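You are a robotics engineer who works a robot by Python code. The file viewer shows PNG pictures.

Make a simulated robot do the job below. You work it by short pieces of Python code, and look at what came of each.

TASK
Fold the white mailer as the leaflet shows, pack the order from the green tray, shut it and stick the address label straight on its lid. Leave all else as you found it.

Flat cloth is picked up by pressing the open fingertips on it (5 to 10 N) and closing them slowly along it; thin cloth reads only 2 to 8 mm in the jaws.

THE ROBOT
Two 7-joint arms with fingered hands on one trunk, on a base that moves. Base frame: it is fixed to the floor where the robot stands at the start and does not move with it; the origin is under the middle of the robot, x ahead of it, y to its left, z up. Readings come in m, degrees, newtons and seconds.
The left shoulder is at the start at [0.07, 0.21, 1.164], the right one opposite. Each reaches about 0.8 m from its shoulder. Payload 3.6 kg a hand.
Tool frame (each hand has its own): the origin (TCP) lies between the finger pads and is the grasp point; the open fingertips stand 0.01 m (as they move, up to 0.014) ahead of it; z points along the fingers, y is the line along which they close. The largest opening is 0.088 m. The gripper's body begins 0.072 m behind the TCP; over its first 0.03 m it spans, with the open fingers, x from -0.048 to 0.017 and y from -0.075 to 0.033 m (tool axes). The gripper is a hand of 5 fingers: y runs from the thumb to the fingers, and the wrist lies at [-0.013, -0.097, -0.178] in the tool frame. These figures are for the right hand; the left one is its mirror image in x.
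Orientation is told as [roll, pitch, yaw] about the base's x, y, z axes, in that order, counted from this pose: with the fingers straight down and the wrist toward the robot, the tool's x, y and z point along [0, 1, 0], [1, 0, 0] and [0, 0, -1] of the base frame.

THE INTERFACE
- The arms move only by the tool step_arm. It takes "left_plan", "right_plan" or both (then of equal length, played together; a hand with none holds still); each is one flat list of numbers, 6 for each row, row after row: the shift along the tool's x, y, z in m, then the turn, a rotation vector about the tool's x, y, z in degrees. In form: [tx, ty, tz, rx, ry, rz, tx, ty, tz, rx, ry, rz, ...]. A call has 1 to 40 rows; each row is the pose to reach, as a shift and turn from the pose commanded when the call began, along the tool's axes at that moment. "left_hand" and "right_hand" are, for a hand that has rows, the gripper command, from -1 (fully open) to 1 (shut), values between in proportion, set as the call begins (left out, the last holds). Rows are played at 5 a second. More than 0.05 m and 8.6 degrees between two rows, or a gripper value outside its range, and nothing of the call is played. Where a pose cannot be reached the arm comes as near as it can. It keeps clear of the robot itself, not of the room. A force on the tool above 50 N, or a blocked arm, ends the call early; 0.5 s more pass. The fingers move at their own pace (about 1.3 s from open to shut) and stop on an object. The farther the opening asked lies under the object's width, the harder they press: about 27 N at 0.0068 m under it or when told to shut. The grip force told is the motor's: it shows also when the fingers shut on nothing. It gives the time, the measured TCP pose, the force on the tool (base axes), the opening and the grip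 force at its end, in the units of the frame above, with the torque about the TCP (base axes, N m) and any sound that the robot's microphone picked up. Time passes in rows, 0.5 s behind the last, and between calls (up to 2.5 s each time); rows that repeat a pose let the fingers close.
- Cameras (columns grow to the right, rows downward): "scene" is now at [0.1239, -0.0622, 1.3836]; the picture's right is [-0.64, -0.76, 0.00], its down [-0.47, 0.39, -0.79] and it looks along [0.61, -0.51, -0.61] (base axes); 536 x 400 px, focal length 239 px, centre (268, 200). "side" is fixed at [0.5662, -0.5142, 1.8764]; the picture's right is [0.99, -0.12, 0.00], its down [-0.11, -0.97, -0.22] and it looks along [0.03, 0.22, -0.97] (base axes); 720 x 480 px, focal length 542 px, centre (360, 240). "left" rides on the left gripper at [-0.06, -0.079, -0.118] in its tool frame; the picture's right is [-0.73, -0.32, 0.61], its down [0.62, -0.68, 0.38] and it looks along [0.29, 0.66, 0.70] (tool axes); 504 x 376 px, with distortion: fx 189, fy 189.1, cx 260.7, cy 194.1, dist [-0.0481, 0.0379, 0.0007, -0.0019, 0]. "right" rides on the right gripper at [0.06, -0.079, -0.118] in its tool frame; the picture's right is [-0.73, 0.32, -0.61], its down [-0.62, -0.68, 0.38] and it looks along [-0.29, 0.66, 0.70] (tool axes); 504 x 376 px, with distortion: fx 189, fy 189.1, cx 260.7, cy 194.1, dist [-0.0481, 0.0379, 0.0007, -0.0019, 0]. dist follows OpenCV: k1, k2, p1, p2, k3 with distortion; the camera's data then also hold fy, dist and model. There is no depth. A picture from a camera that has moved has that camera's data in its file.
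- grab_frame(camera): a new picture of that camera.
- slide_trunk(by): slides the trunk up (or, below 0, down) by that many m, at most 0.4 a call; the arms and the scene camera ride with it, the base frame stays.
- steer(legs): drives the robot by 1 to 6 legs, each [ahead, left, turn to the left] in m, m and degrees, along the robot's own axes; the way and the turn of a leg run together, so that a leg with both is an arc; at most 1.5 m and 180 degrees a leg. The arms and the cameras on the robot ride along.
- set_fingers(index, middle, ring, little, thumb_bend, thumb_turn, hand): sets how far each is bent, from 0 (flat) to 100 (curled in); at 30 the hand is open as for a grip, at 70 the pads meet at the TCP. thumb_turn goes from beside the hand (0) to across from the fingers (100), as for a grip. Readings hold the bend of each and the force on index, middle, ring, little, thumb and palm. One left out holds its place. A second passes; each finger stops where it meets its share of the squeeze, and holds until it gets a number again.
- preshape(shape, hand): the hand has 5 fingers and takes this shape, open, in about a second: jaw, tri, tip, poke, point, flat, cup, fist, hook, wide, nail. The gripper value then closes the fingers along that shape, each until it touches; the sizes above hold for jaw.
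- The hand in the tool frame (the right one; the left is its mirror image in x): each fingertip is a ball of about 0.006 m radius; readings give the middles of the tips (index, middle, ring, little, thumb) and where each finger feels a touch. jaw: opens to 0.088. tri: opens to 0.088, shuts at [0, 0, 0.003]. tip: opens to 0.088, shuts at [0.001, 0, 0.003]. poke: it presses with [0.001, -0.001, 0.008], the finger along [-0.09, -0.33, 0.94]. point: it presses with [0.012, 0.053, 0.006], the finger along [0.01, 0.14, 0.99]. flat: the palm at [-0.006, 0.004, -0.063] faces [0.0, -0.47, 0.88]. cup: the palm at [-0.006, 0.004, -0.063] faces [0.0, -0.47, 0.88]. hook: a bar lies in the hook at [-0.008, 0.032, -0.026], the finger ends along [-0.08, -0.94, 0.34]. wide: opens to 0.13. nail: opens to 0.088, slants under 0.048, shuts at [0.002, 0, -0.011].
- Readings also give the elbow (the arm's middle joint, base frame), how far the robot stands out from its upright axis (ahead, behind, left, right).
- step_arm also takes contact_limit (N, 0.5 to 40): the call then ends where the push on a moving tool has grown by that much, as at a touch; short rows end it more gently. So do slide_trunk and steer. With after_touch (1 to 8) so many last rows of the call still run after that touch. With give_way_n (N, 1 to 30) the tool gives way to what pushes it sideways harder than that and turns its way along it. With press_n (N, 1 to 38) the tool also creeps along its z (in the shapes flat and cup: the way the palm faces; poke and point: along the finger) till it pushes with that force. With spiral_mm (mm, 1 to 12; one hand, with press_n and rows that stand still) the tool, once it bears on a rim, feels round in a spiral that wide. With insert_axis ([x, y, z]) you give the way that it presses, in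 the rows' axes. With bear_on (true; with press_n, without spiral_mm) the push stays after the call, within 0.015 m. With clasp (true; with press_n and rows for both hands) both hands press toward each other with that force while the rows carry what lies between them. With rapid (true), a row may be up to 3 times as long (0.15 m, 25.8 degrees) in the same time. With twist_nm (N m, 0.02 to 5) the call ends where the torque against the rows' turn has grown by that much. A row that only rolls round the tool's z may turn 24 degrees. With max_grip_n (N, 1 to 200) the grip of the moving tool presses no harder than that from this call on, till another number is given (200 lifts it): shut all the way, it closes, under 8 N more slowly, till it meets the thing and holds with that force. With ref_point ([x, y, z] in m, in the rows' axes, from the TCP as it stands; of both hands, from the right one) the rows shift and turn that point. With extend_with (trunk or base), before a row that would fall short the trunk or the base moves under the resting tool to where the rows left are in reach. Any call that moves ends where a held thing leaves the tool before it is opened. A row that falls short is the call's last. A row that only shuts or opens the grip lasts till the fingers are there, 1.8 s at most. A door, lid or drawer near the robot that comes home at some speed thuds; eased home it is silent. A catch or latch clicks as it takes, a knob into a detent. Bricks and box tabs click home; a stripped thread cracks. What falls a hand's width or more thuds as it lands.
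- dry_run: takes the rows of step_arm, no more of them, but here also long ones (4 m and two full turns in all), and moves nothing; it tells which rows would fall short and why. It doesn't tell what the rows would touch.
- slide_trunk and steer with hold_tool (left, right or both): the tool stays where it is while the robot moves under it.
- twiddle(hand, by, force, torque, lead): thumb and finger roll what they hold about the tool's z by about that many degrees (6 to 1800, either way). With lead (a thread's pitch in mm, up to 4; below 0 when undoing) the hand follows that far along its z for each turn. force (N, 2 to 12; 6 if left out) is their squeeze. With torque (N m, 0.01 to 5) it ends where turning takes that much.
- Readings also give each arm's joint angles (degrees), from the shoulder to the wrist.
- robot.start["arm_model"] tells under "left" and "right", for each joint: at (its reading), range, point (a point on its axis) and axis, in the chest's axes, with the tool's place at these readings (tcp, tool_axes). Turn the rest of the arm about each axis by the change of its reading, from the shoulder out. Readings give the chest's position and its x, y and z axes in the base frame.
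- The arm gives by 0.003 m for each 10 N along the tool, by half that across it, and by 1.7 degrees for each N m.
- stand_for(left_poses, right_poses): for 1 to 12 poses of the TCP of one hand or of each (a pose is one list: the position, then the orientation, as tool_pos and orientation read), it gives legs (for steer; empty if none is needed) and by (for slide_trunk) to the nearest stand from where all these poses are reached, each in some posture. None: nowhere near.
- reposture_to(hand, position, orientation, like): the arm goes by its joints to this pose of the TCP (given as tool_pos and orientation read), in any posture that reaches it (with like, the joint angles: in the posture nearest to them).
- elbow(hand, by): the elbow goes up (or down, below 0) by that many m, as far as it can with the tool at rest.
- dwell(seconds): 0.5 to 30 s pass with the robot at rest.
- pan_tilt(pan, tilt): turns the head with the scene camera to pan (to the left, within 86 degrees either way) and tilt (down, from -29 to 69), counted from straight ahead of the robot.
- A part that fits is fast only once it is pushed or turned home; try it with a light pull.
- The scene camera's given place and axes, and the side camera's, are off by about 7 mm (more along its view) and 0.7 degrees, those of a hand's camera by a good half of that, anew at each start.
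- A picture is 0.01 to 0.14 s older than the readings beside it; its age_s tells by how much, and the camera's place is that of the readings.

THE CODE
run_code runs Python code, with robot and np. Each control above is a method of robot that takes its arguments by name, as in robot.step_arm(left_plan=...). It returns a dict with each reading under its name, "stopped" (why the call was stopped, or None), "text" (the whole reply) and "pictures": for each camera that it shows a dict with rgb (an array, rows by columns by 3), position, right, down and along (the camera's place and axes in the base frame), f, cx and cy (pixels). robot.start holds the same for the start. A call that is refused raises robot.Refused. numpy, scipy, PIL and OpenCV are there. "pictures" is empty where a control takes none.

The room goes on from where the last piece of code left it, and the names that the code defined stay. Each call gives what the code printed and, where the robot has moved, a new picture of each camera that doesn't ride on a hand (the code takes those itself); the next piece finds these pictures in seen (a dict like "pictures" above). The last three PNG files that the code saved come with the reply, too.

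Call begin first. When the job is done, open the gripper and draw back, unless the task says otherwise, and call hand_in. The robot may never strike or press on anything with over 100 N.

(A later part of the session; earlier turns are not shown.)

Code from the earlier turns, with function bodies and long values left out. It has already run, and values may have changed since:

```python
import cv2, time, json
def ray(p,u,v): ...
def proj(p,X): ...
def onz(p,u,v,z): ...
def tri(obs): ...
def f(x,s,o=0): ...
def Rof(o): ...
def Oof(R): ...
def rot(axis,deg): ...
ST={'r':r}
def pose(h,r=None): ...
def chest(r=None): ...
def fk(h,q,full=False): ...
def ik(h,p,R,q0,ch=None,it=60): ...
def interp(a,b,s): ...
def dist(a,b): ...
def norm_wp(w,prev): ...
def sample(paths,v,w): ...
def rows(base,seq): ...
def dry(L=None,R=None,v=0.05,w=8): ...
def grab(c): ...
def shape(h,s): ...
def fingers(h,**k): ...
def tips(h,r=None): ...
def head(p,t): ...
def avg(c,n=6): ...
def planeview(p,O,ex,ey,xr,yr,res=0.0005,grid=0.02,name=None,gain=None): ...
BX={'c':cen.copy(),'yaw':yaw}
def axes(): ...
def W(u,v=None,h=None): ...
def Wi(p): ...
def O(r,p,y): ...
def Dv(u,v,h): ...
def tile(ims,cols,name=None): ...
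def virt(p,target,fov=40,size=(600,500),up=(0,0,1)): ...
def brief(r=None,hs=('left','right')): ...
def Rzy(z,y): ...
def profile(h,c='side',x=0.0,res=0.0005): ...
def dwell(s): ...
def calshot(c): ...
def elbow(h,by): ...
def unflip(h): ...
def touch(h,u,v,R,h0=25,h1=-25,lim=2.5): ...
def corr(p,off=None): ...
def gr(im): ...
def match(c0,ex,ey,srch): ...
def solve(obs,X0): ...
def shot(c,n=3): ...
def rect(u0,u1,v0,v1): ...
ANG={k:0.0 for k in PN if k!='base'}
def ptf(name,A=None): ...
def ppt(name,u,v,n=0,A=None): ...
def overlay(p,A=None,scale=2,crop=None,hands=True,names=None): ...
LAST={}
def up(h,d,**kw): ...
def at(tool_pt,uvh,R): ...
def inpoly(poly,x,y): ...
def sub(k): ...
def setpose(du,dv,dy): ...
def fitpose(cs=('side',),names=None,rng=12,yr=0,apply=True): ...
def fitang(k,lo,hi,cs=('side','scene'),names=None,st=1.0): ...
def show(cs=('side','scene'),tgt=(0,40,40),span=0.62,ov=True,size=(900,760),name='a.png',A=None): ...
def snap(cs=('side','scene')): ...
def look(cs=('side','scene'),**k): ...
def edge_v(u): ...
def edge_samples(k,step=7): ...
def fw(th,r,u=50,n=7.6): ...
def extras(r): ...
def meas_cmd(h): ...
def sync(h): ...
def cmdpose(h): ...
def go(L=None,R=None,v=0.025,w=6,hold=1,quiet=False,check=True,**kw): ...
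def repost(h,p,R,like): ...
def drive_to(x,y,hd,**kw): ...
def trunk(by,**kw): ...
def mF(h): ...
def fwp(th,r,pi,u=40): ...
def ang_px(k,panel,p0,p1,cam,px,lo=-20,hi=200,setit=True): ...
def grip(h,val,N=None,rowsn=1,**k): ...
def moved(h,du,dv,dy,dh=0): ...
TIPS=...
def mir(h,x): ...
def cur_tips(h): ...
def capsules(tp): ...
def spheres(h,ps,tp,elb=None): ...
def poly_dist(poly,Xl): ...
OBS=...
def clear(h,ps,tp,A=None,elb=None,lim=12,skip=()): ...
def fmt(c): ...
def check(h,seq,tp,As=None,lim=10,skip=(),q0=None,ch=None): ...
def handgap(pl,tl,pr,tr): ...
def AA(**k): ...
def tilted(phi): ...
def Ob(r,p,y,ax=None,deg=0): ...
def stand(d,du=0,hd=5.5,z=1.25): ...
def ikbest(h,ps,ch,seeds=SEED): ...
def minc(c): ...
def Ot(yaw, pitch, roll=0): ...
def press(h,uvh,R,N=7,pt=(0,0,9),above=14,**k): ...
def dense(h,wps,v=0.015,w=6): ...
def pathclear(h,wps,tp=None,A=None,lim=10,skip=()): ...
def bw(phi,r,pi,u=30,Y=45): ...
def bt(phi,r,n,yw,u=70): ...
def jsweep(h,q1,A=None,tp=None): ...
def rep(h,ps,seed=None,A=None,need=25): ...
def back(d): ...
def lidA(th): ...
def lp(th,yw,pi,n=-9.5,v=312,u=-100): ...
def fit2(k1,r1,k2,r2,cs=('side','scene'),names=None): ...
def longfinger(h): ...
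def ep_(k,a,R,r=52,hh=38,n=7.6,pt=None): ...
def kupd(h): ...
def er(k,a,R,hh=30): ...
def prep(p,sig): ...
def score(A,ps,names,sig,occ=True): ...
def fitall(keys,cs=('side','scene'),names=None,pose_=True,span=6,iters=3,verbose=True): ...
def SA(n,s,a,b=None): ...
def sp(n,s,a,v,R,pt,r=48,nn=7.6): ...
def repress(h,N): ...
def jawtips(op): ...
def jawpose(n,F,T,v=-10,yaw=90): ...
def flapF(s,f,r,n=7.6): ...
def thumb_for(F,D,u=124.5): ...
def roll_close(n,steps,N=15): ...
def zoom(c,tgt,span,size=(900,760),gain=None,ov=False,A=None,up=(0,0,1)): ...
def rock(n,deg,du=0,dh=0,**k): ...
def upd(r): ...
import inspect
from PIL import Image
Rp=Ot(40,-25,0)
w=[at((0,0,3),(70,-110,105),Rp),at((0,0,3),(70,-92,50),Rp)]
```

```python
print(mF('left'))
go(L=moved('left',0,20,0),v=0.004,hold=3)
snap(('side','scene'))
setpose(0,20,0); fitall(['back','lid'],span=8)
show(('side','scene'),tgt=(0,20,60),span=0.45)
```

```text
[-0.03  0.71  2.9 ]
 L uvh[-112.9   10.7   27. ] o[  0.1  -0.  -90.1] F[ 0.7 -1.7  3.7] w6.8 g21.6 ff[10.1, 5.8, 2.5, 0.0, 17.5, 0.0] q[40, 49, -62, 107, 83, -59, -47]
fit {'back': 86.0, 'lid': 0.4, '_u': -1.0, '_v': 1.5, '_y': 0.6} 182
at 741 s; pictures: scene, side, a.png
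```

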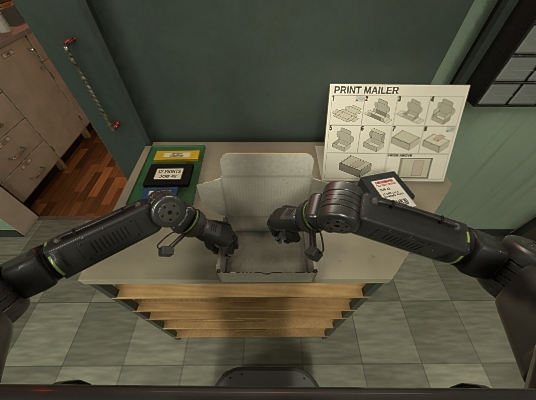

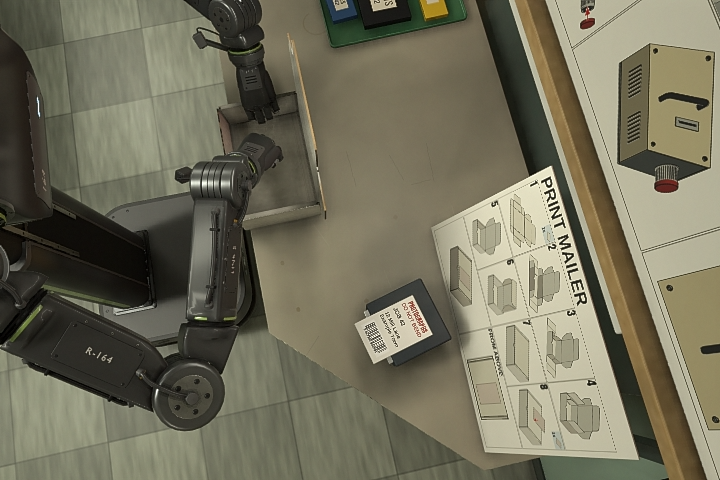

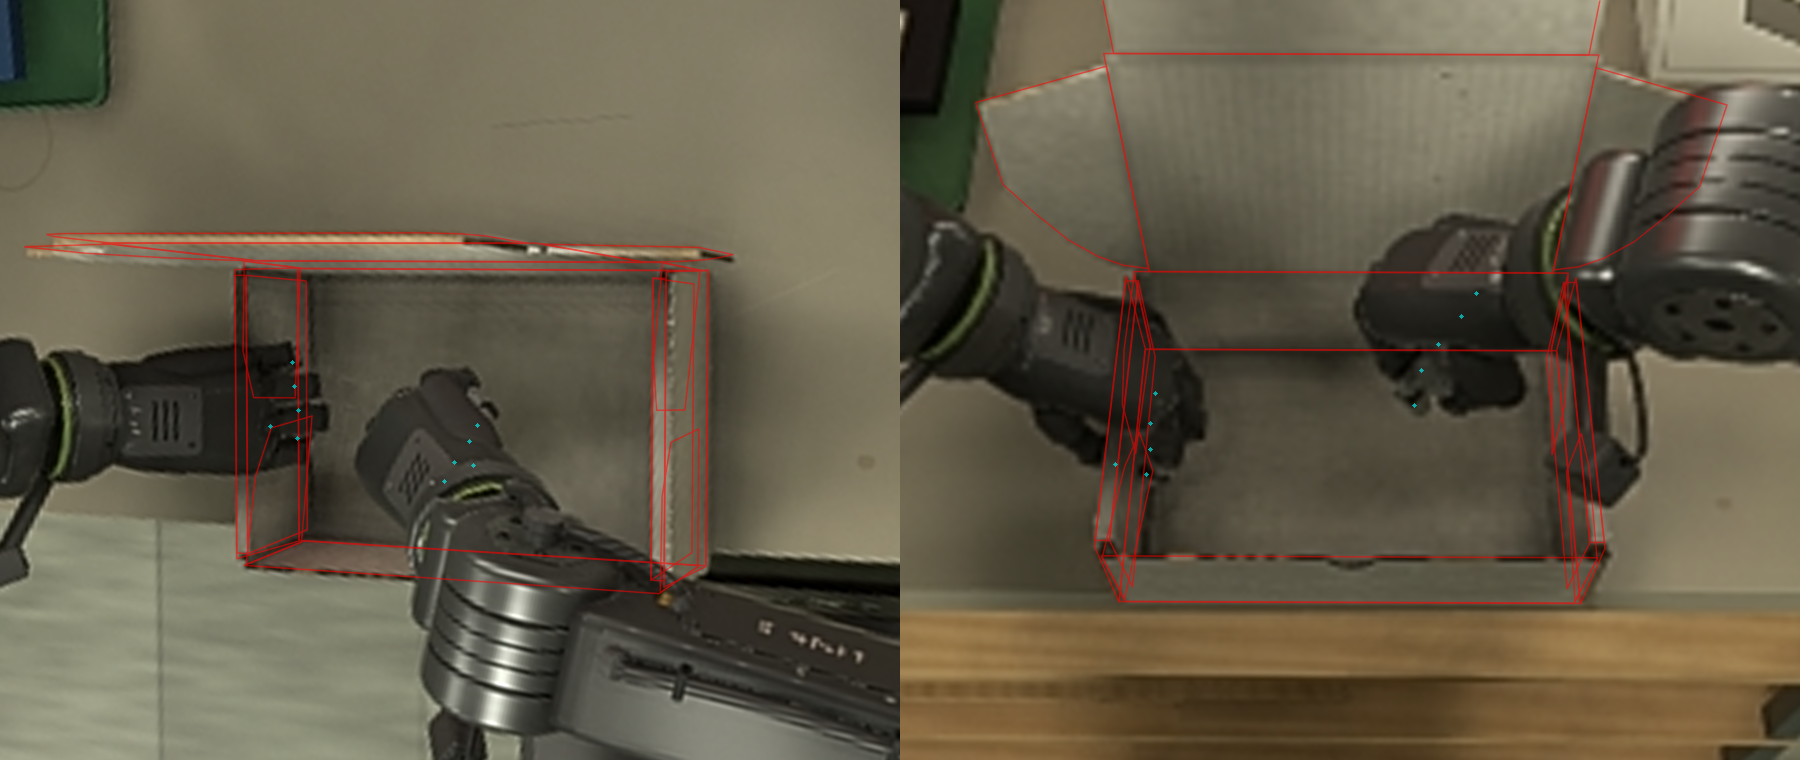

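```python
go(L=moved('left',0,45,0),R=moved('right',20,0,0,0),v=0.005,hold=3)
setpose(0,45,0)
grip('left',0.3,rowsn=5); sync('left')
up('left',75,v=0.015)
snap(('side','scene','left','right'))
fitall(['back','lid','front'],span=6)
show(('side','scene'),tgt=(0,20,60),span=0.45)
print(BX,edge_v(0))
```

```text
L uvh[-113.    34.6   27.9] o[  0.1   0.  -90.7] F[ 0.2 -1.6  5. ] w6.9 g22.1 ff[9.6, 5.8, 1.8, 1.1, 18.0, 0.0] q[44, 44, -61, 96, 87, -63, -53]
 R uvh[ 50.6 -17.  105.6] o[ 0.  -0.2 59.5] F[1.  0.4 0.4] w0.1 g0.0 ff[0.1, 0.0, 0.0, 0.0, 0.0, 0.1] q[51, 45, -69, 125, 54, -62, 15]
  ! heard: click, click
 L uvh[-112.1  -10.9   29. ] o[  0.   -0.1 -90.7] F[ 1.  -0.6  1.2] w31.3 g0.1 ff[0.0, 0.0, 0.1, 0.0, 0.0, 0.0] q[44, 44, -61, 97, 86, -63, -52]
 L uvh[-112.3  -10.4  101.9] o[  0.1  -0.1 -90.7] F[-0.6  0.2  0.5] w31.3 g0.1 ff[0.0, 0.1, 0.0, 0.0, 0.1, 0.0] q[50, 46, -58, 104, 89, -69, -45]
fit {'back': 86.4, 'lid': 0.0, 'front': 84.8, '_u': 0.8, '_v': 3.4, '_y': 0.9} 189
{'c': array([ 0.4813, -0.1103,  0.85  ]), 'yaw': np.float64(6.910352418528542)} -116.33405782521952
at 749 s; pictures: scene, side, a.png
```

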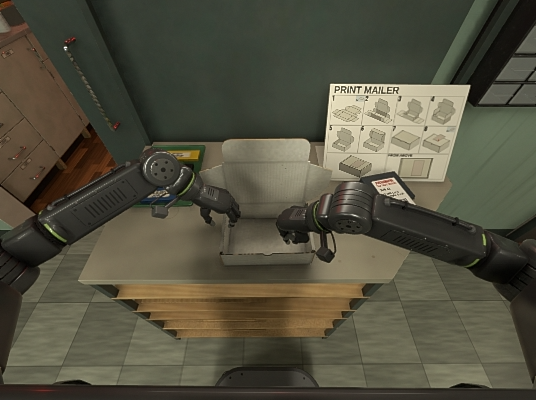

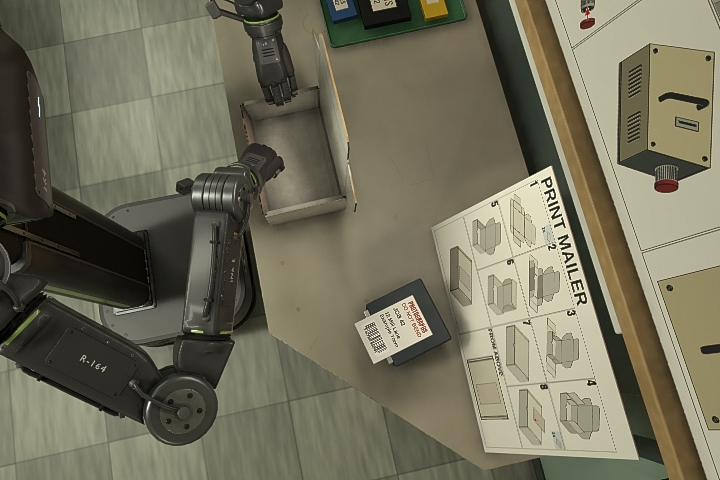

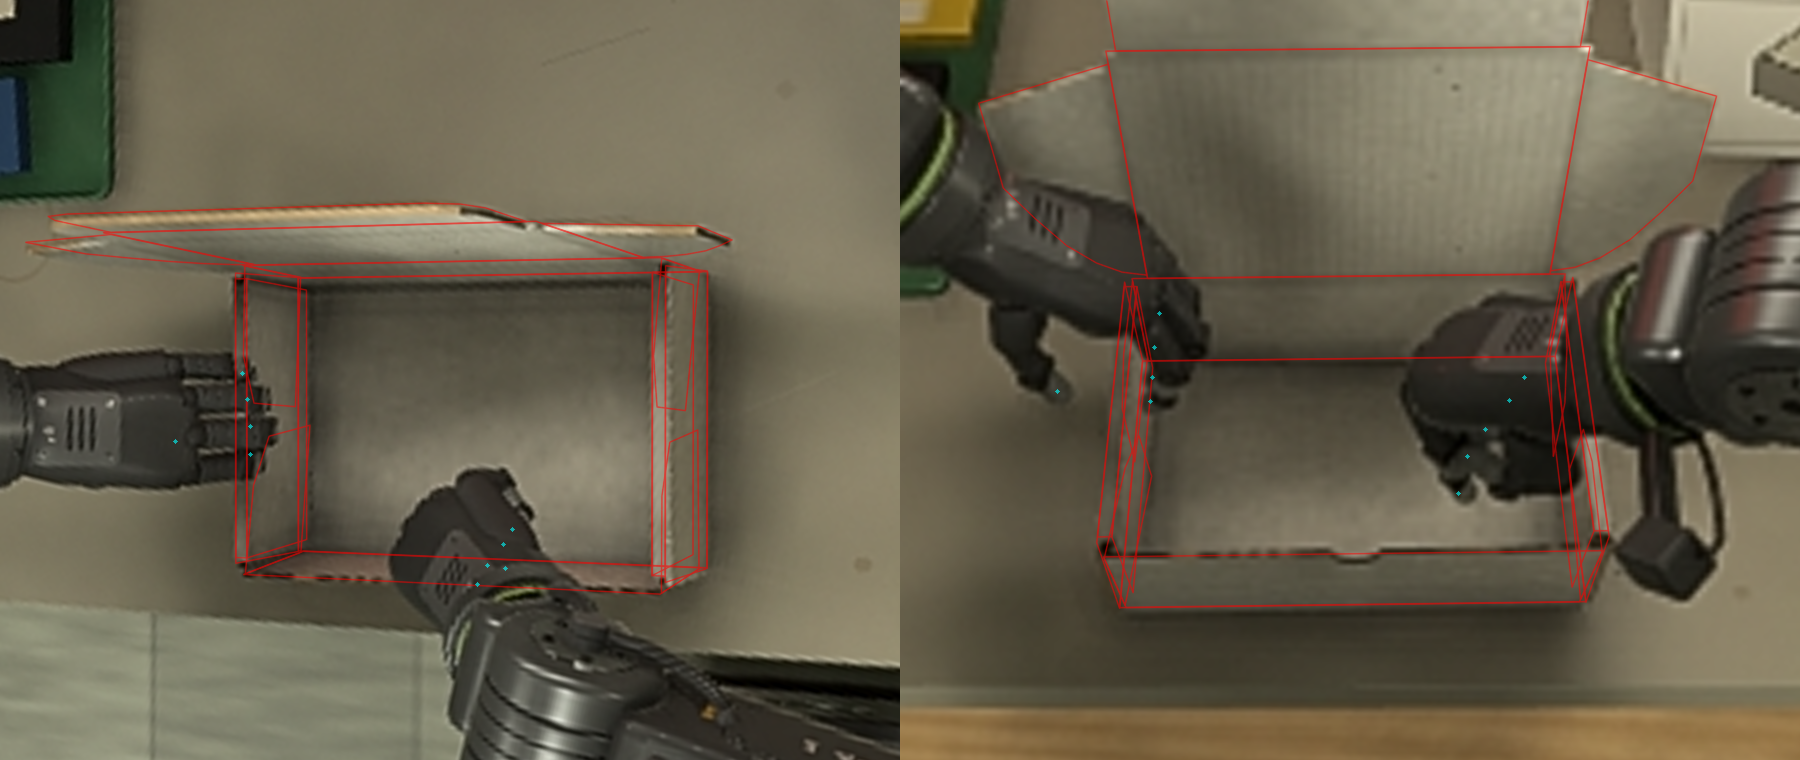

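```python
a=zoom('right',(-105,0,20),230); b=zoom('left',(105,0,20),230)
Image.fromarray(np.hstack([a,b])).save('a.png')
im=planeview(LAST['side'],[0,0,0.87],[0,-1,0],[1,0,0],(-0.42,-0.10),(0.52,0.92),res=0.0004)
Image.fromarray(im).save('b.png')
r=ST['r']; print({k:r[k] for k in r if 'stand' in k or 'reach' in k or 'robot' in k or 'chest' in k})
```

```text
{'robot x, y, heading': [0.0075, -0.1624, 5.2], 'stands out': [0.522, 0.267, 0.491, 0.477], 'chest position': [0.013, -0.1587, 1.2458], 'chest axes': [[0.9957, 0.0931, -0.0026], [-0.0931, 0.9957, -0.0002], [0.0026, 0.0004, 1.0]]}
at 749 s; pictures: a.png, b.png
```

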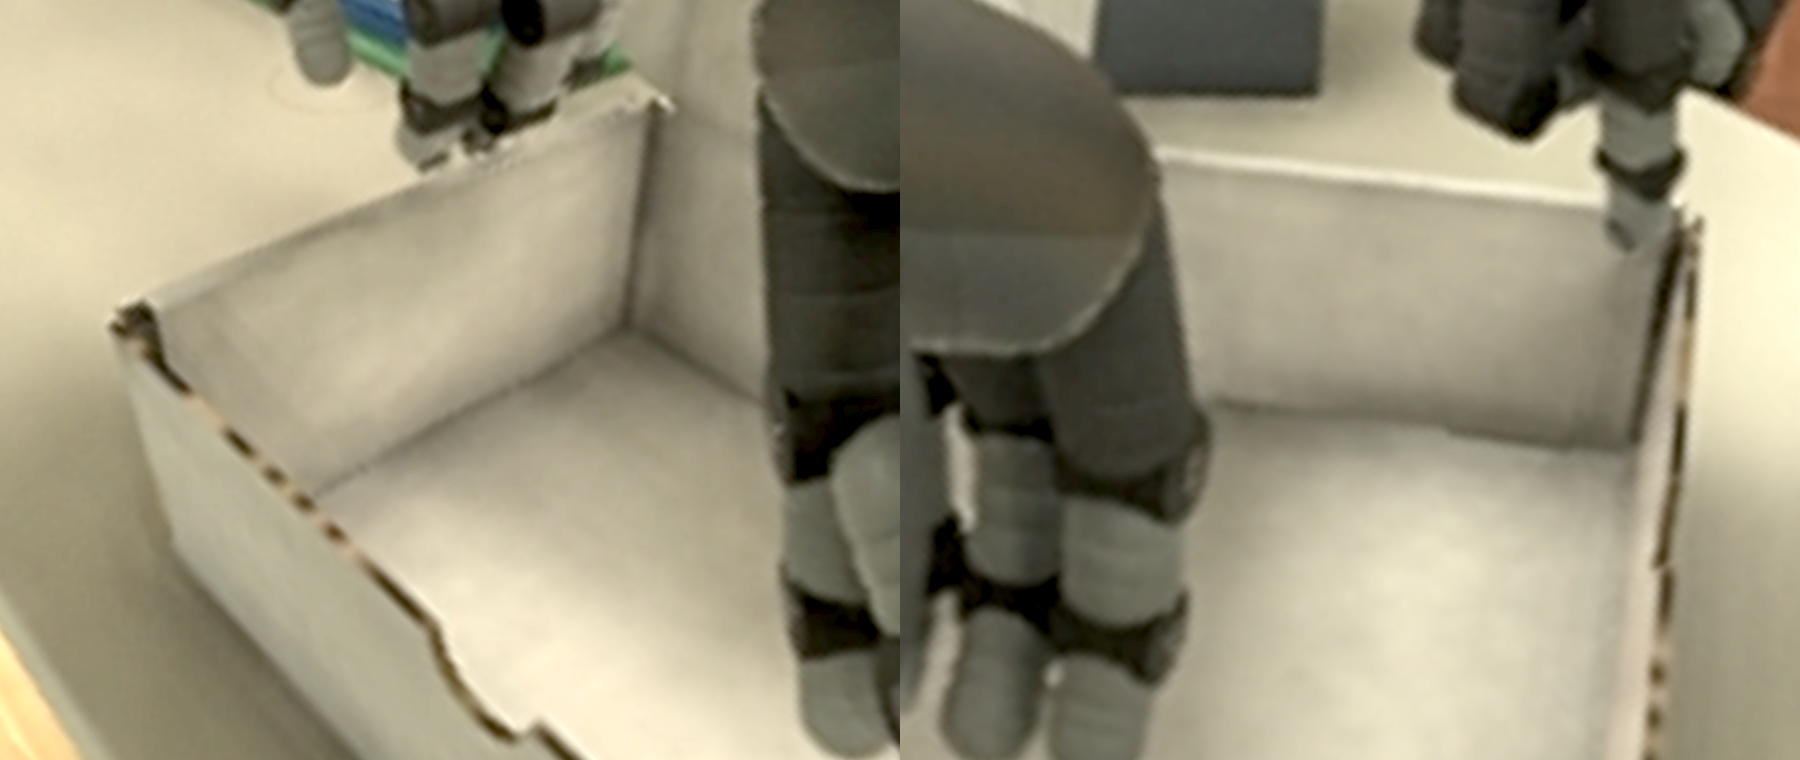

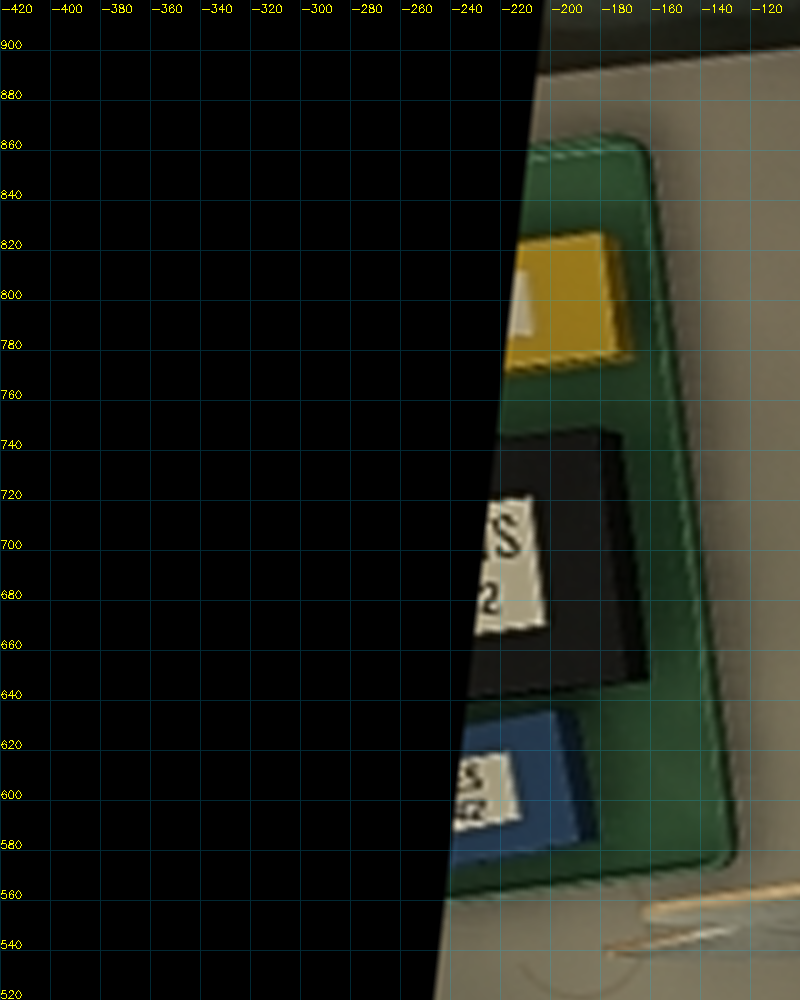

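```python
wR=[(W(250,-40,170),Ot(35,0,0))]
wL=[(W(-200,-40,150),Ot(-60,0,0)),(W(-240,0,160),Ot(-10,0,0))]
check('right',wR,'poke'); check('left',wL,'jaw_open')
pathclear('right',wR); pathclear('left',wL)
```

```text
0 r ik 0mm m18 q[52, 78, -59, 126, 74, -53, 12] | 
  0 l ik 0mm m20 q[49, 71, -57, 124, 83, -56, -12] | 
  1 l ik 0mm m15 q[61, 71, -69, 128, 50, -66, 53] | 
 path right 
 path left
at 749 s; pictures: none, as the robot has not moved
```

```python
wR=[(W(215,-30,150),Ot(45,0,0))]
wL=[(W(-130,-30,140),Ot(-45,0,0))]
check('right',wR,'poke'); check('left',wL,'jaw_open')
go(L=wL,R=wR,v=0.03)
X,Y,H=ST['r']['robot x, y, heading']
d=rot([0,0,1],6)@np.array([0,0.22,0])
drive_to(X+d[0],Y+d[1],H)
brief()
```

```text
0 r ik 0mm m21 q[54, 71, -63, 123, 75, -53, 3] | 
  0 l ik 0mm m17 q[57, 59, -68, 127, 58, -60, 25] | 
 L uvh[-130.8  -28.3  139.4] o[ -0.1   0.2 -45. ] F[ 0.   1.  -0.6] w31.3 g0.1 ff[0.0, 0.0, 0.1, 0.0, 0.0, 0.1] q[44, 55, -53, 127, 57, -67, 19]
 R uvh[215.2 -29.9 149.4] o[-0.3  0.  45.2] F[-0.5 -0.2 -0.1] w0.1 g0.1 ff[0.0, 0.1, 0.0, 0.0, 0.0, 0.0] q[50, 70, -58, 123, 74, -54, 3]
None [-0.0124, 0.0559, 5.9] [-0.0121, 0.0564, 1.2464]
 L uvh[-349.8  -26.9  140.4] o[ -0.3   0.3 -44.9] F[ 0.4 -0.3  0. ] w31.3 g0.1 ff[0.1, 0.0, 0.0, 0.1, 0.0, 0.0] q[44, 55, -53, 127, 57, -67, 19]
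 R uvh[ -4.  -27.7 149.3] o[-0.3  0.  45.4] F[-0.1  0.3  0.7] w0.1 g0.1 ff[0.0, 0.1, 0.0, 0.1, 0.0, 0.0] q[50, 70, -58, 123, 74, -54, 3]
at 753 s; pictures: scene, side
```

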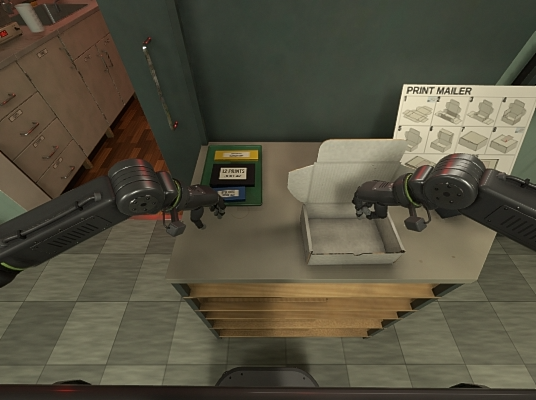

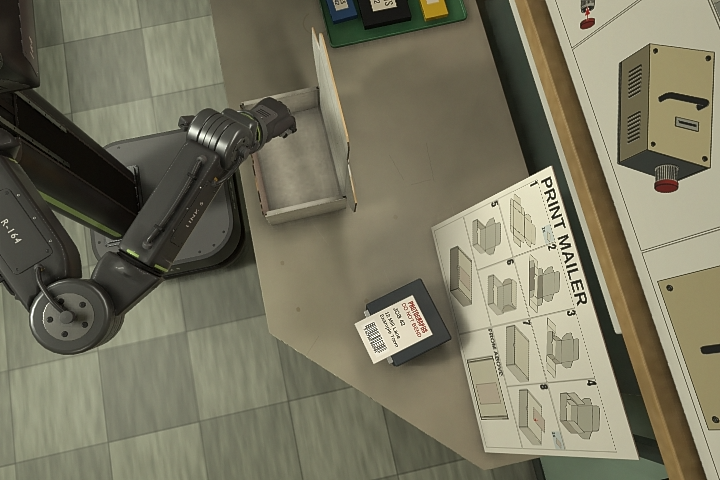

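```python
wL=[(W(-370,80,120),Ot(-15,0,0)),(W(-400,160,90),Ot(0,0,0))]
check('left',wL,'jaw_open',lim=30)
go(L=wL,v=0.03,hold=4)
snap(('left','scene','side'))
V1={k:dict(LAST[k]) for k in ('left','scene','side')}
Image.fromarray(cv2.resize(LAST['left']['rgb'],None,fx=2.4,fy=2.4,interpolation=cv2.INTER_CUBIC)).save('a.png')
im=planeview(LAST['left'],W(0,0,25),axes()[:,0],axes()[:,1],(-0.47,-0.21),(0.10,0.44),res=0.0003)
Image.fromarray(im).save('b.png')
```

```text
0 l ik 0mm m17 q[65, 49, -77, 108, 45, -64, 50] | 
  1 l ik 0mm m22 q[70, 40, -84, 86, 44, -59, 58] | 
 L uvh[-397.3  161.7   90.1] o[-0.1 -0.2  0.1] F[-0.6 -0.4 -0.9] w31.3 g0.0 ff[0.1, 0.0, 0.1, 0.0, 0.0, 0.1] q[52, 35, -56, 86, 34, -69, 45]
at 756 s; pictures: scene, side, a.png, b.png
```

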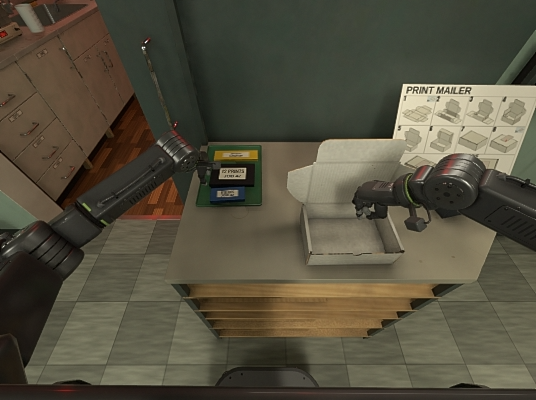

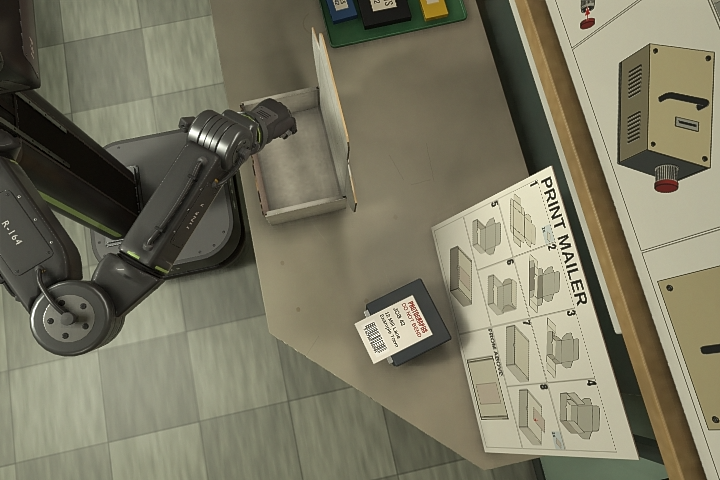

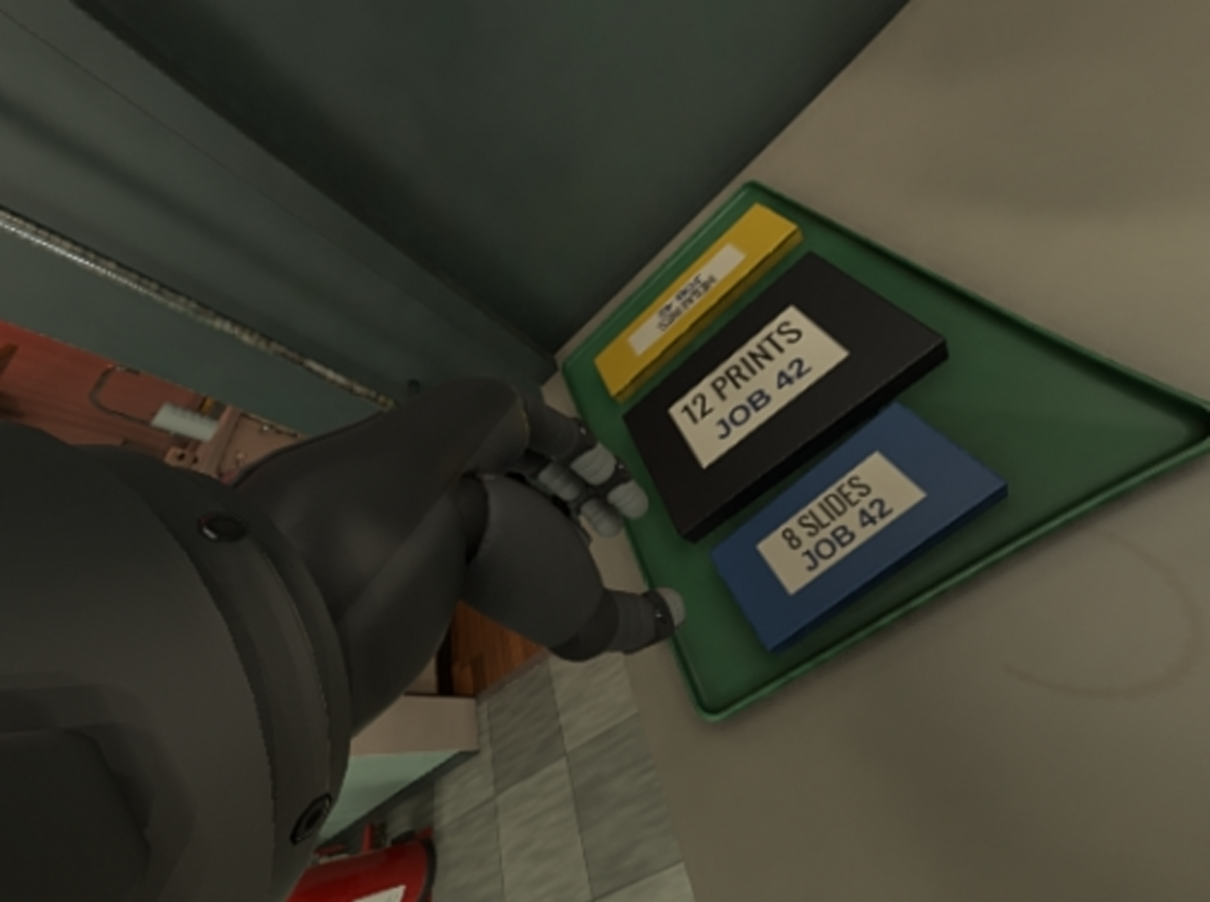

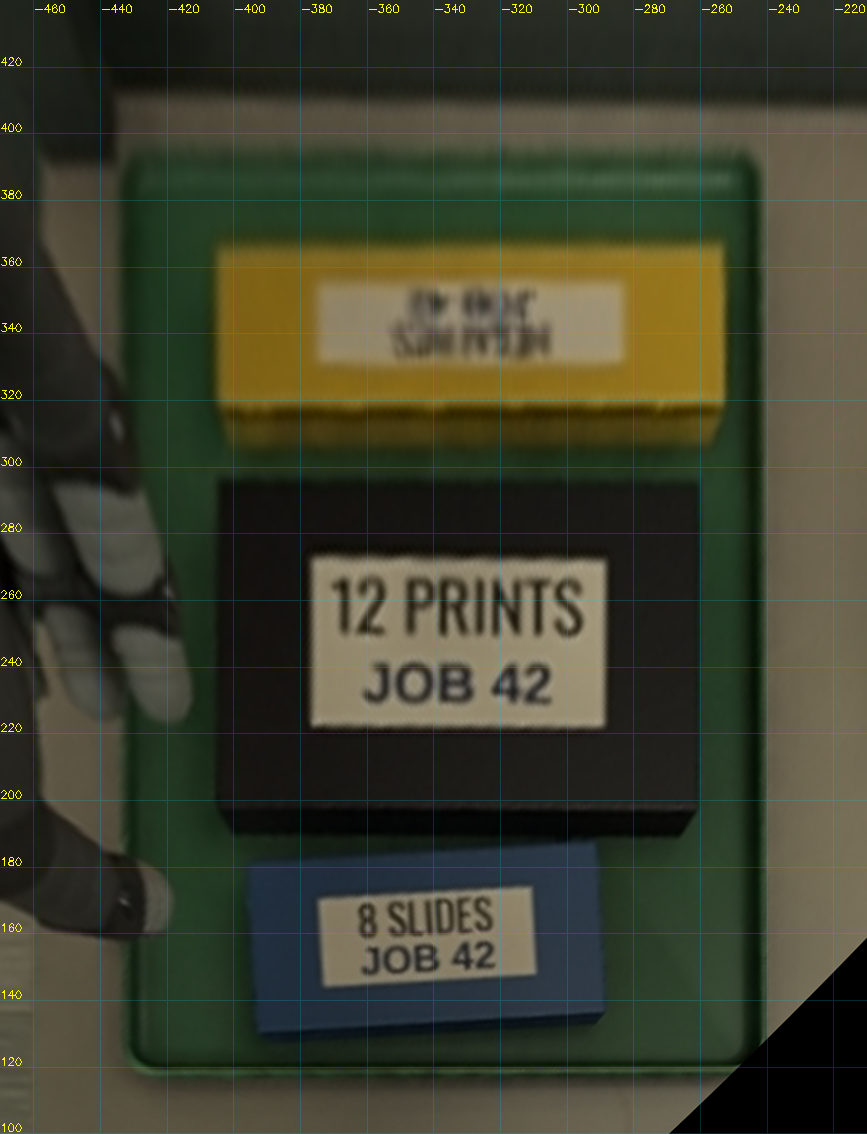

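```python
wL=[(W(-400,270,85),Ot(0,-15,0))]
check('left',wL,'jaw_open',lim=30)
go(L=wL,v=0.03,hold=4)
snap(('left',))
V2=dict(LAST['left'])
def pv(p,h,xr=(-0.45,-0.23),yr=(0.10,0.42),res=0.0003): return planeview(p,W(0,0,h),axes()[:,0],axes()[:,1],xr,yr,res=res,gain=(0,190))
Image.fromarray(np.hstack([pv(V1['left'],20),pv(V2,20),pv(V1['side'],20)])).save('b.png')
Image.fromarray(cv2.resize(V2['rgb'],None,fx=2.4,fy=2.4,interpolation=cv2.INTER_CUBIC)).save('a.png')
```

```text
0 l ik 0mm m36 q[58, 23, -56, 58, 24, -45, 41] | thumb-tray:29
 L uvh[-401.2  270.9   84.8] o[  0.2 -15.   -0. ] F[0.7 0.5 0.7] w31.3 g0.0 ff[0.0, 0.1, 0.0, 0.0, 0.0, 0.0] q[57, 24, -57, 59, 24, -45, 42]
at 758 s; pictures: scene, side, a.png
```

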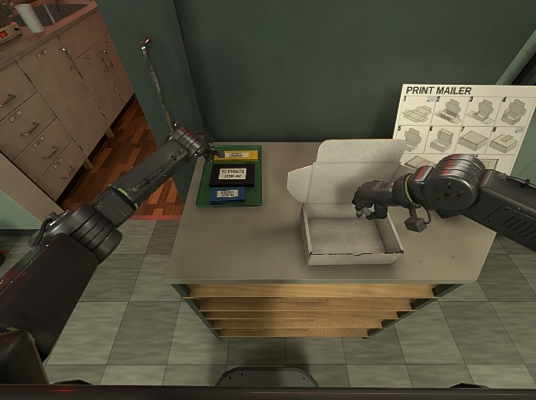

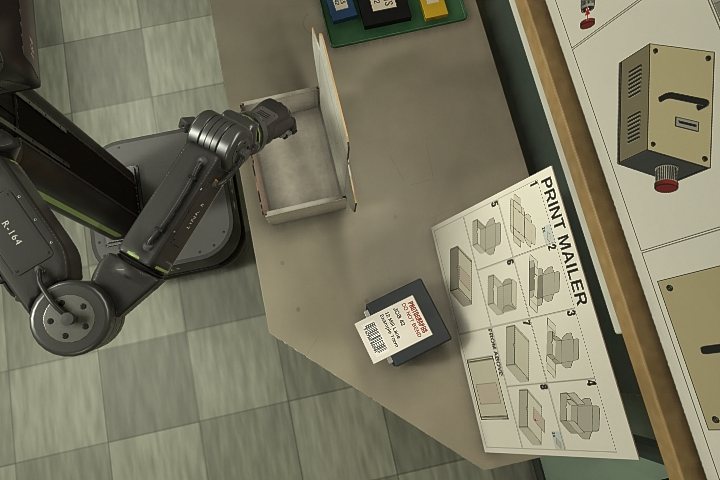

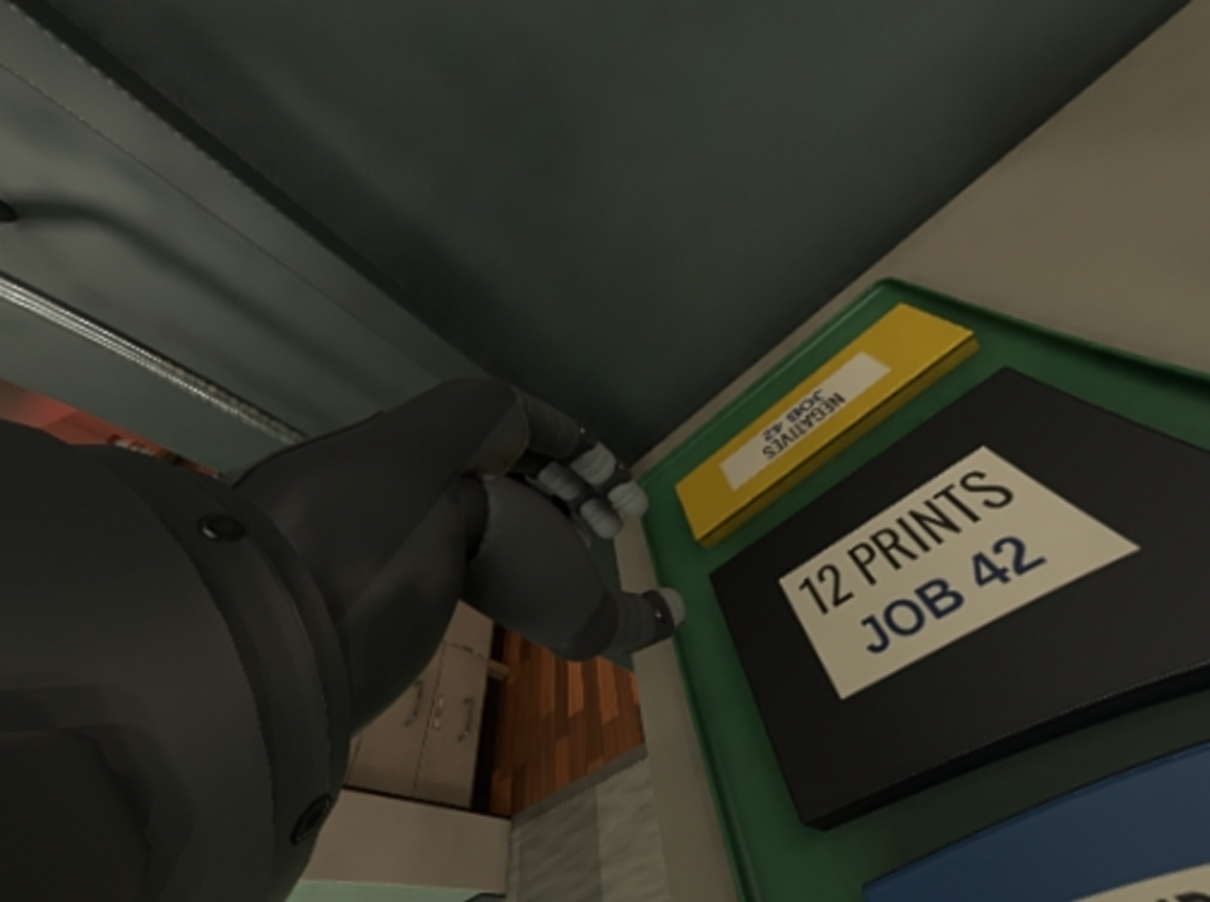

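```python
c_=lambda x,y:((x+.5)/2.4-.5,(y+.5)/2.4-.5)
P1=dict(yfr=(757,204),ynr=(799,226),ynl=(615,395),yfl=(594,359),kfr=(811,252),knl=(686,533),kfl=(621,415),bfl=(711,551),l1=(793,305),l2=(849,353),l3=(704,468),l4=(668,409))
P2=dict(yfr=(901,304),ynr=(974,331),ynl=(700,541),yfl=(675,487),kfr=(1007,367),knl=(803,822),kfl=(709,573),bfl=(863,886),l1=(984,445),l2=(1140,548),l3=(842,698),l4=(778,578))
for k in P1:
    X,e=tri([(V1['left'],*c_(*P1[k])),(V2,*c_(*P2[k]))]); print(k,Wi(X).round(1),e)
Image.fromarray(np.hstack([pv(V1['left'],20,res=0.0004),pv(V2,20,res=0.0004),pv(V1['side'],20,res=0.0004)])).save('b.png')
```

```text
yfr [-250.1  377.3   16.4] [0.0001, 0.0001]
ynr [-247.4  331.6   13.9] [0.0, 0.0]
ynl [-402.1  316.1   25.8] [0.0002, 0.0002]
yfl [-402.   355.9   31.6] [0.0002, 0.0002]
kfr [-258.6  299.3   19.9] [0.0001, 0.0001]
knl [-403.5  198.9   23.3] [0.0014, 0.0014]
kfl [-403.9  295.7   26.4] [0.0003, 0.0003]
bfl [-396.2  183.6   20.6] [0.0005, 0.0005]
l1 [-286.8  276.    19.9] [0.0001, 0.0001]
l2 [-288.6  223.2   23.5] [0.0003, 0.0003]
l3 [-376.9  223.9   22.8] [0.0, 0.0]
l4 [-376.7  274.9   23.3] [0.0, 0.0]
at 758 s; pictures: b.png
```

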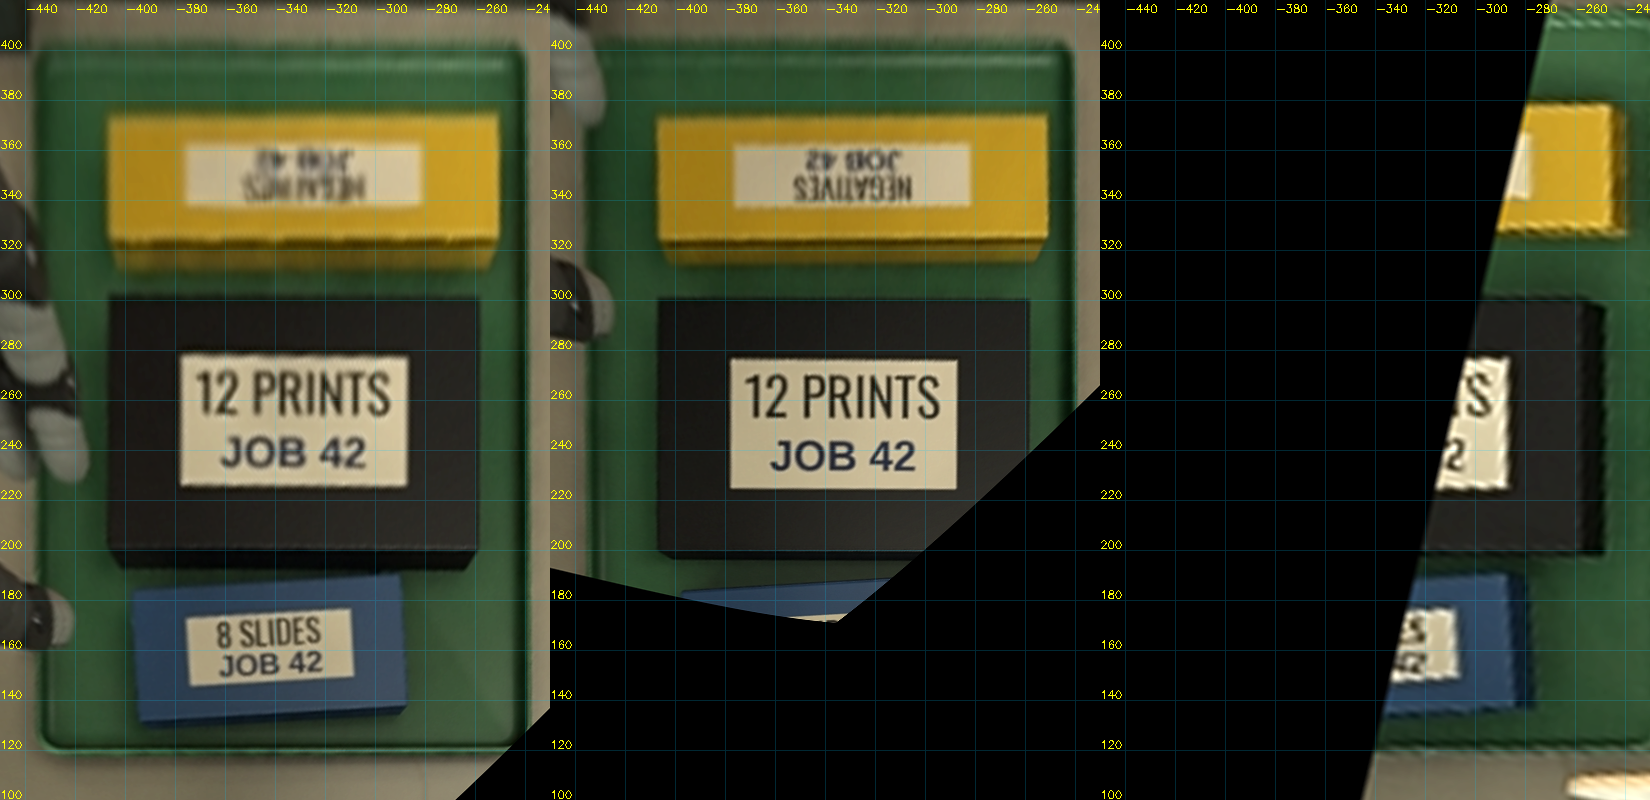

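```python
snap(('scene','side'))
p=LAST['scene']
print('plinth',[Wi(onz(p,x,338,0.0)).round(0) for x in (230,300,380)])
for z in (0.15,0.2,0.25,0.3): print(z,'base front scene',Wi(onz(p,268,367,z)).round(0),'side',Wi(onz(LAST['side'],240,215,z)).round(0))
print('robot',Wi(np.r_[ST['r']['robot x, y, heading'][:2],0.85]).round(0))
Image.fromarray(cv2.resize(p['rgb'][260:400,140:460],None,fx=4,fy=4,interpolation=cv2.INTER_CUBIC)).save('a.png')
for d in (0.47,0.44,0.42,0.41):
  for z in (1.2,1.14,1.08):
    out=[]
    for pit in (0,-4,-8):
        q,ep,er,mg,_=ik('left',W(-329,352,11),Ot(0,pit,0),[57,24,-57,59,24,-45,42],stand(d,-130,6.9,z)); out.append((round(ep*1000),round(mg),round(q[3])))
    print(d,z,out)
print(robot.stand_for(left_poses=[list(W(-329,352,11))+[0,0,6.9]])['text'])
```

```text
plinth [array([-412., -103., -850.]), array([ -40., -108., -850.]), array([ 386., -115., -850.])]
0.15 base front scene [-213. -244. -700.] side [-144. -245. -700.]
0.2 base front scene [-214. -248. -650.] side [-128. -236. -650.]
0.25 base front scene [-214. -252. -600.] side [-112. -228. -600.]
0.3 base front scene [-214. -256. -550.] side [ -95. -220. -550.]
robot [-224. -470.    0.]
0.47 1.2 [(129522, 0, 43), (129522, 0, 43), (129522, 0, 43)]
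0.47 1.14 [(129522, 0, 43), (129522, 0, 43), (129522, 0, 43)]
0.47 1.08 [(129522, 0, 43), (129522, 0, 43), (129522, 0, 43)]
0.44 1.2 [(129522, 0, 43), (129522, 0, 43), (129522, 0, 43)]
0.44 1.14 [(129522, 0, 43), (129522, 0, 43), (129522, 0, 43)]
0.44 1.08 [(129522, 0, 43), (129522, 0, 43), (129522, 0, 43)]
0.42 1.2 [(129522, 0, 43), (129522, 0, 43), (129522, 0, 43)]
0.42 1.14 [(129522, 0, 43), (129522, 0, 43), (129522, 0, 43)]
0.42 1.08 [(129522, 0, 43), (129522, 0, 43), (129522, 0, 43)]
0.41 1.2 [(129522, 0, 43), (129522, 0, 43), (129522, 0, 43)]
0.41 1.14 [(129522, 0, 43), (129522, 0, 43), (129522, 0, 43)]
0.41 1.08 [(129522, 0, 43), (129522, 0, 43), (129522, 0, 43)]
legs: [[0.075, 0.0, 0.0], [0.0, 0.0, -30.0]]
by: -0.2
at 758 s; pictures: scene, side, a.png
```

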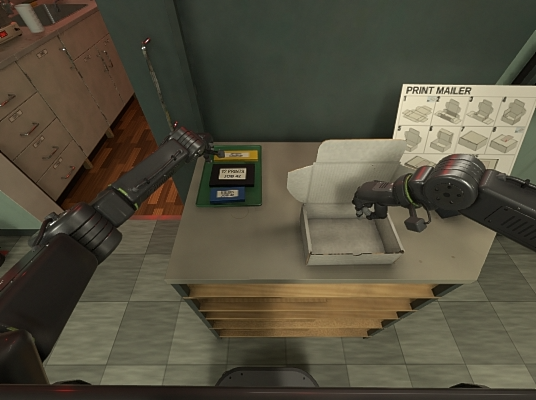

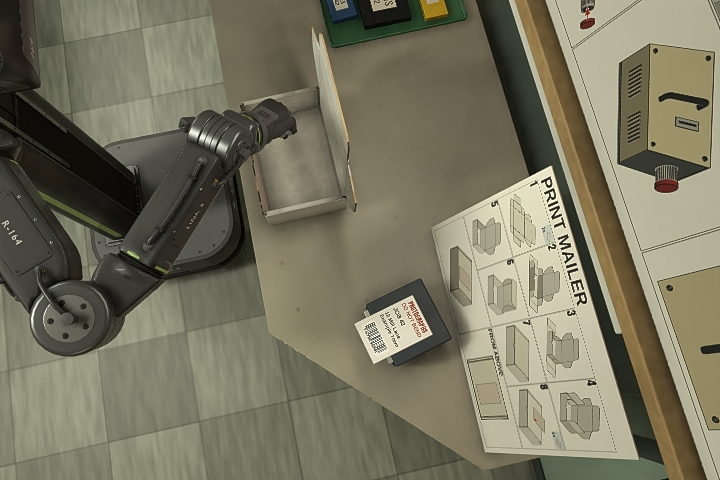

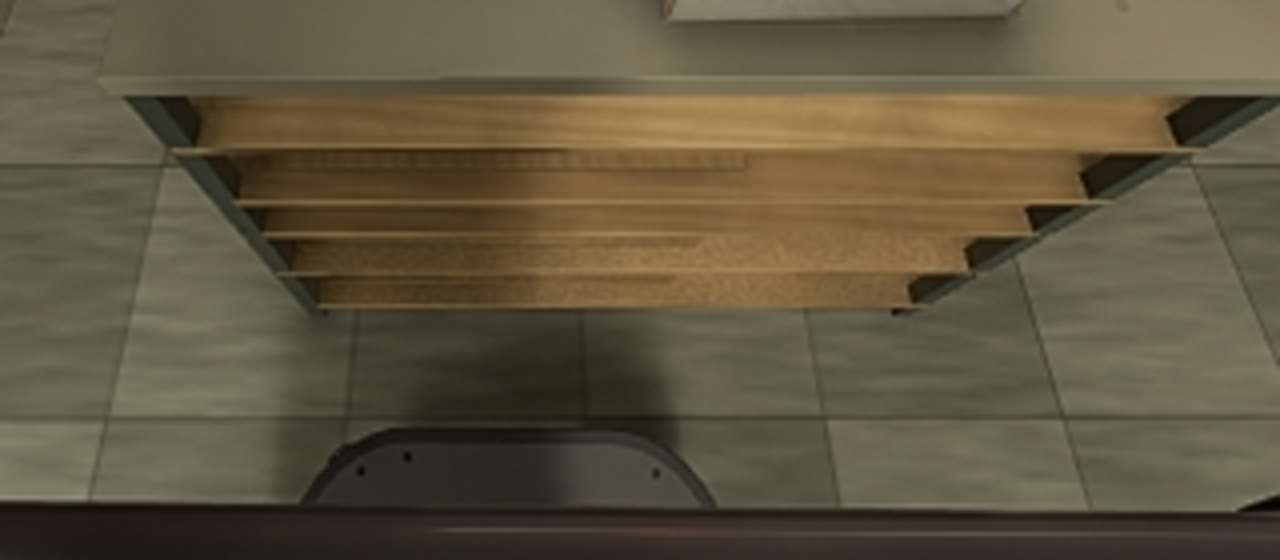

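```python
print(Wi(stand(0.44,0.13,6.9,1.2)[0]))
for d in (0.41,0.39,0.38):
  for z in (1.2,1.14,1.08):
    out=[]
    for pit in (0,-3,-6):
        q,ep,er,mg,_=ik('left',W(-329,352,11),Ot(0,pit,0),[57,24,-57,59,24,-45,42],stand(d,-0.15,6.9,z)); out.append((round(ep*1000),round(mg),round(q[3]),round(q[5])))
    print(d,z,out)
print({k:(v['range']) for k,v in enumerate(robot.start['arm_model']['left']['joints'])} if 'joints' in robot.start['arm_model']['left'] else robot.start['arm_model']['left'])
```

```text
[ 129.9205 -440.0235  350.    ]
0.41 1.2 [(24, 0, 2, -37), (16, 0, 2, -34), (4, 6, 8, -33)]
0.41 1.14 [(6, 3, 5, -44), (0, 20, 22, -47), (0, 31, 33, -47)]
0.41 1.08 [(0, 18, 20, -55), (0, 25, 33, -56), (0, 26, 40, -55)]
0.39 1.2 [(0, 16, 18, -43), (0, 28, 30, -44), (0, 35, 37, -43)]
0.39 1.14 [(0, 27, 36, -54), (0, 28, 43, -53), (0, 29, 48, -52)]
0.39 1.08 [(0, 20, 42, -61), (0, 22, 48, -59), (0, 23, 53, -58)]
0.38 1.2 [(0, 31, 33, -48), (0, 34, 39, -47), (0, 35, 44, -46)]
0.38 1.14 [(0, 25, 44, -56), (0, 26, 49, -55), (0, 27, 53, -54)]
0.38 1.08 [(0, 19, 49, -62), (0, 21, 53, -60), (0, 22, 58, -59)]
{'at': [116.78, 8.17, -96.05, 79.58, 81.26, -80.84, 72.68], 'range': [[-66.0, 170.0], [-23.0, 147.0], [-147.0, 147.0], [2.0, 144.0], [-164.0, 164.0], [-81.0, 81.0], [-172.0, 172.0]], 'point': [[0.0677, 0.1442, 0.0], [0.0677, 0.2122, -0.0001], [0.149, 0.2253, 0.0411], [0.3436, 0.2273, 0.1364], [0.3987, 0.1488, 0.1543], [0.4642, -0.0378, 0.1648], [0.4974, -0.0379, 0.1209]], 'axis': [[0.0, -1.0, 0.0016], [-0.4524, 0.0014, 0.8918], [-0.8828, -0.1428, -0.4475], [0.4365, 0.1029, -0.8938], [-0.3305, 0.9423, -0.0529], [-0.7607, -0.2991, -0.576], [-0.6041, 0.0017, 0.7969]], 'slides': [False, False, False, False, False, False, False], 'tcp': [0.5616, -0.0508, -0.0128], 'tool_axes':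 [[-0.0001, 1.0, -0.0022], [1.0, 0.0001, 0.0028], [0.0028, -0.0022, -1.0]]}
at 758 s; pictures: none, as the robot has not moved
```

```python
wR=[(W(10,-105,175),Ot(55,0,0))]
check('right',wR,'poke')
check('right',[(W(10,-105,175),Ot(70,0,0)),(W(0,-105,175),Ot(80,0,0))],'poke')
```

```text
0 r ik 0mm m9 q[48, 86, -57, 135, 87, -49, -9] | 
  0 r ik 0mm m14 q[51, 83, -58, 130, 100, -55, -31] | 
  1 r ik 0mm m17 q[55, 79, -62, 127, 105, -60, -41] |
at 758 s; pictures: none, as the robot has not moved
```

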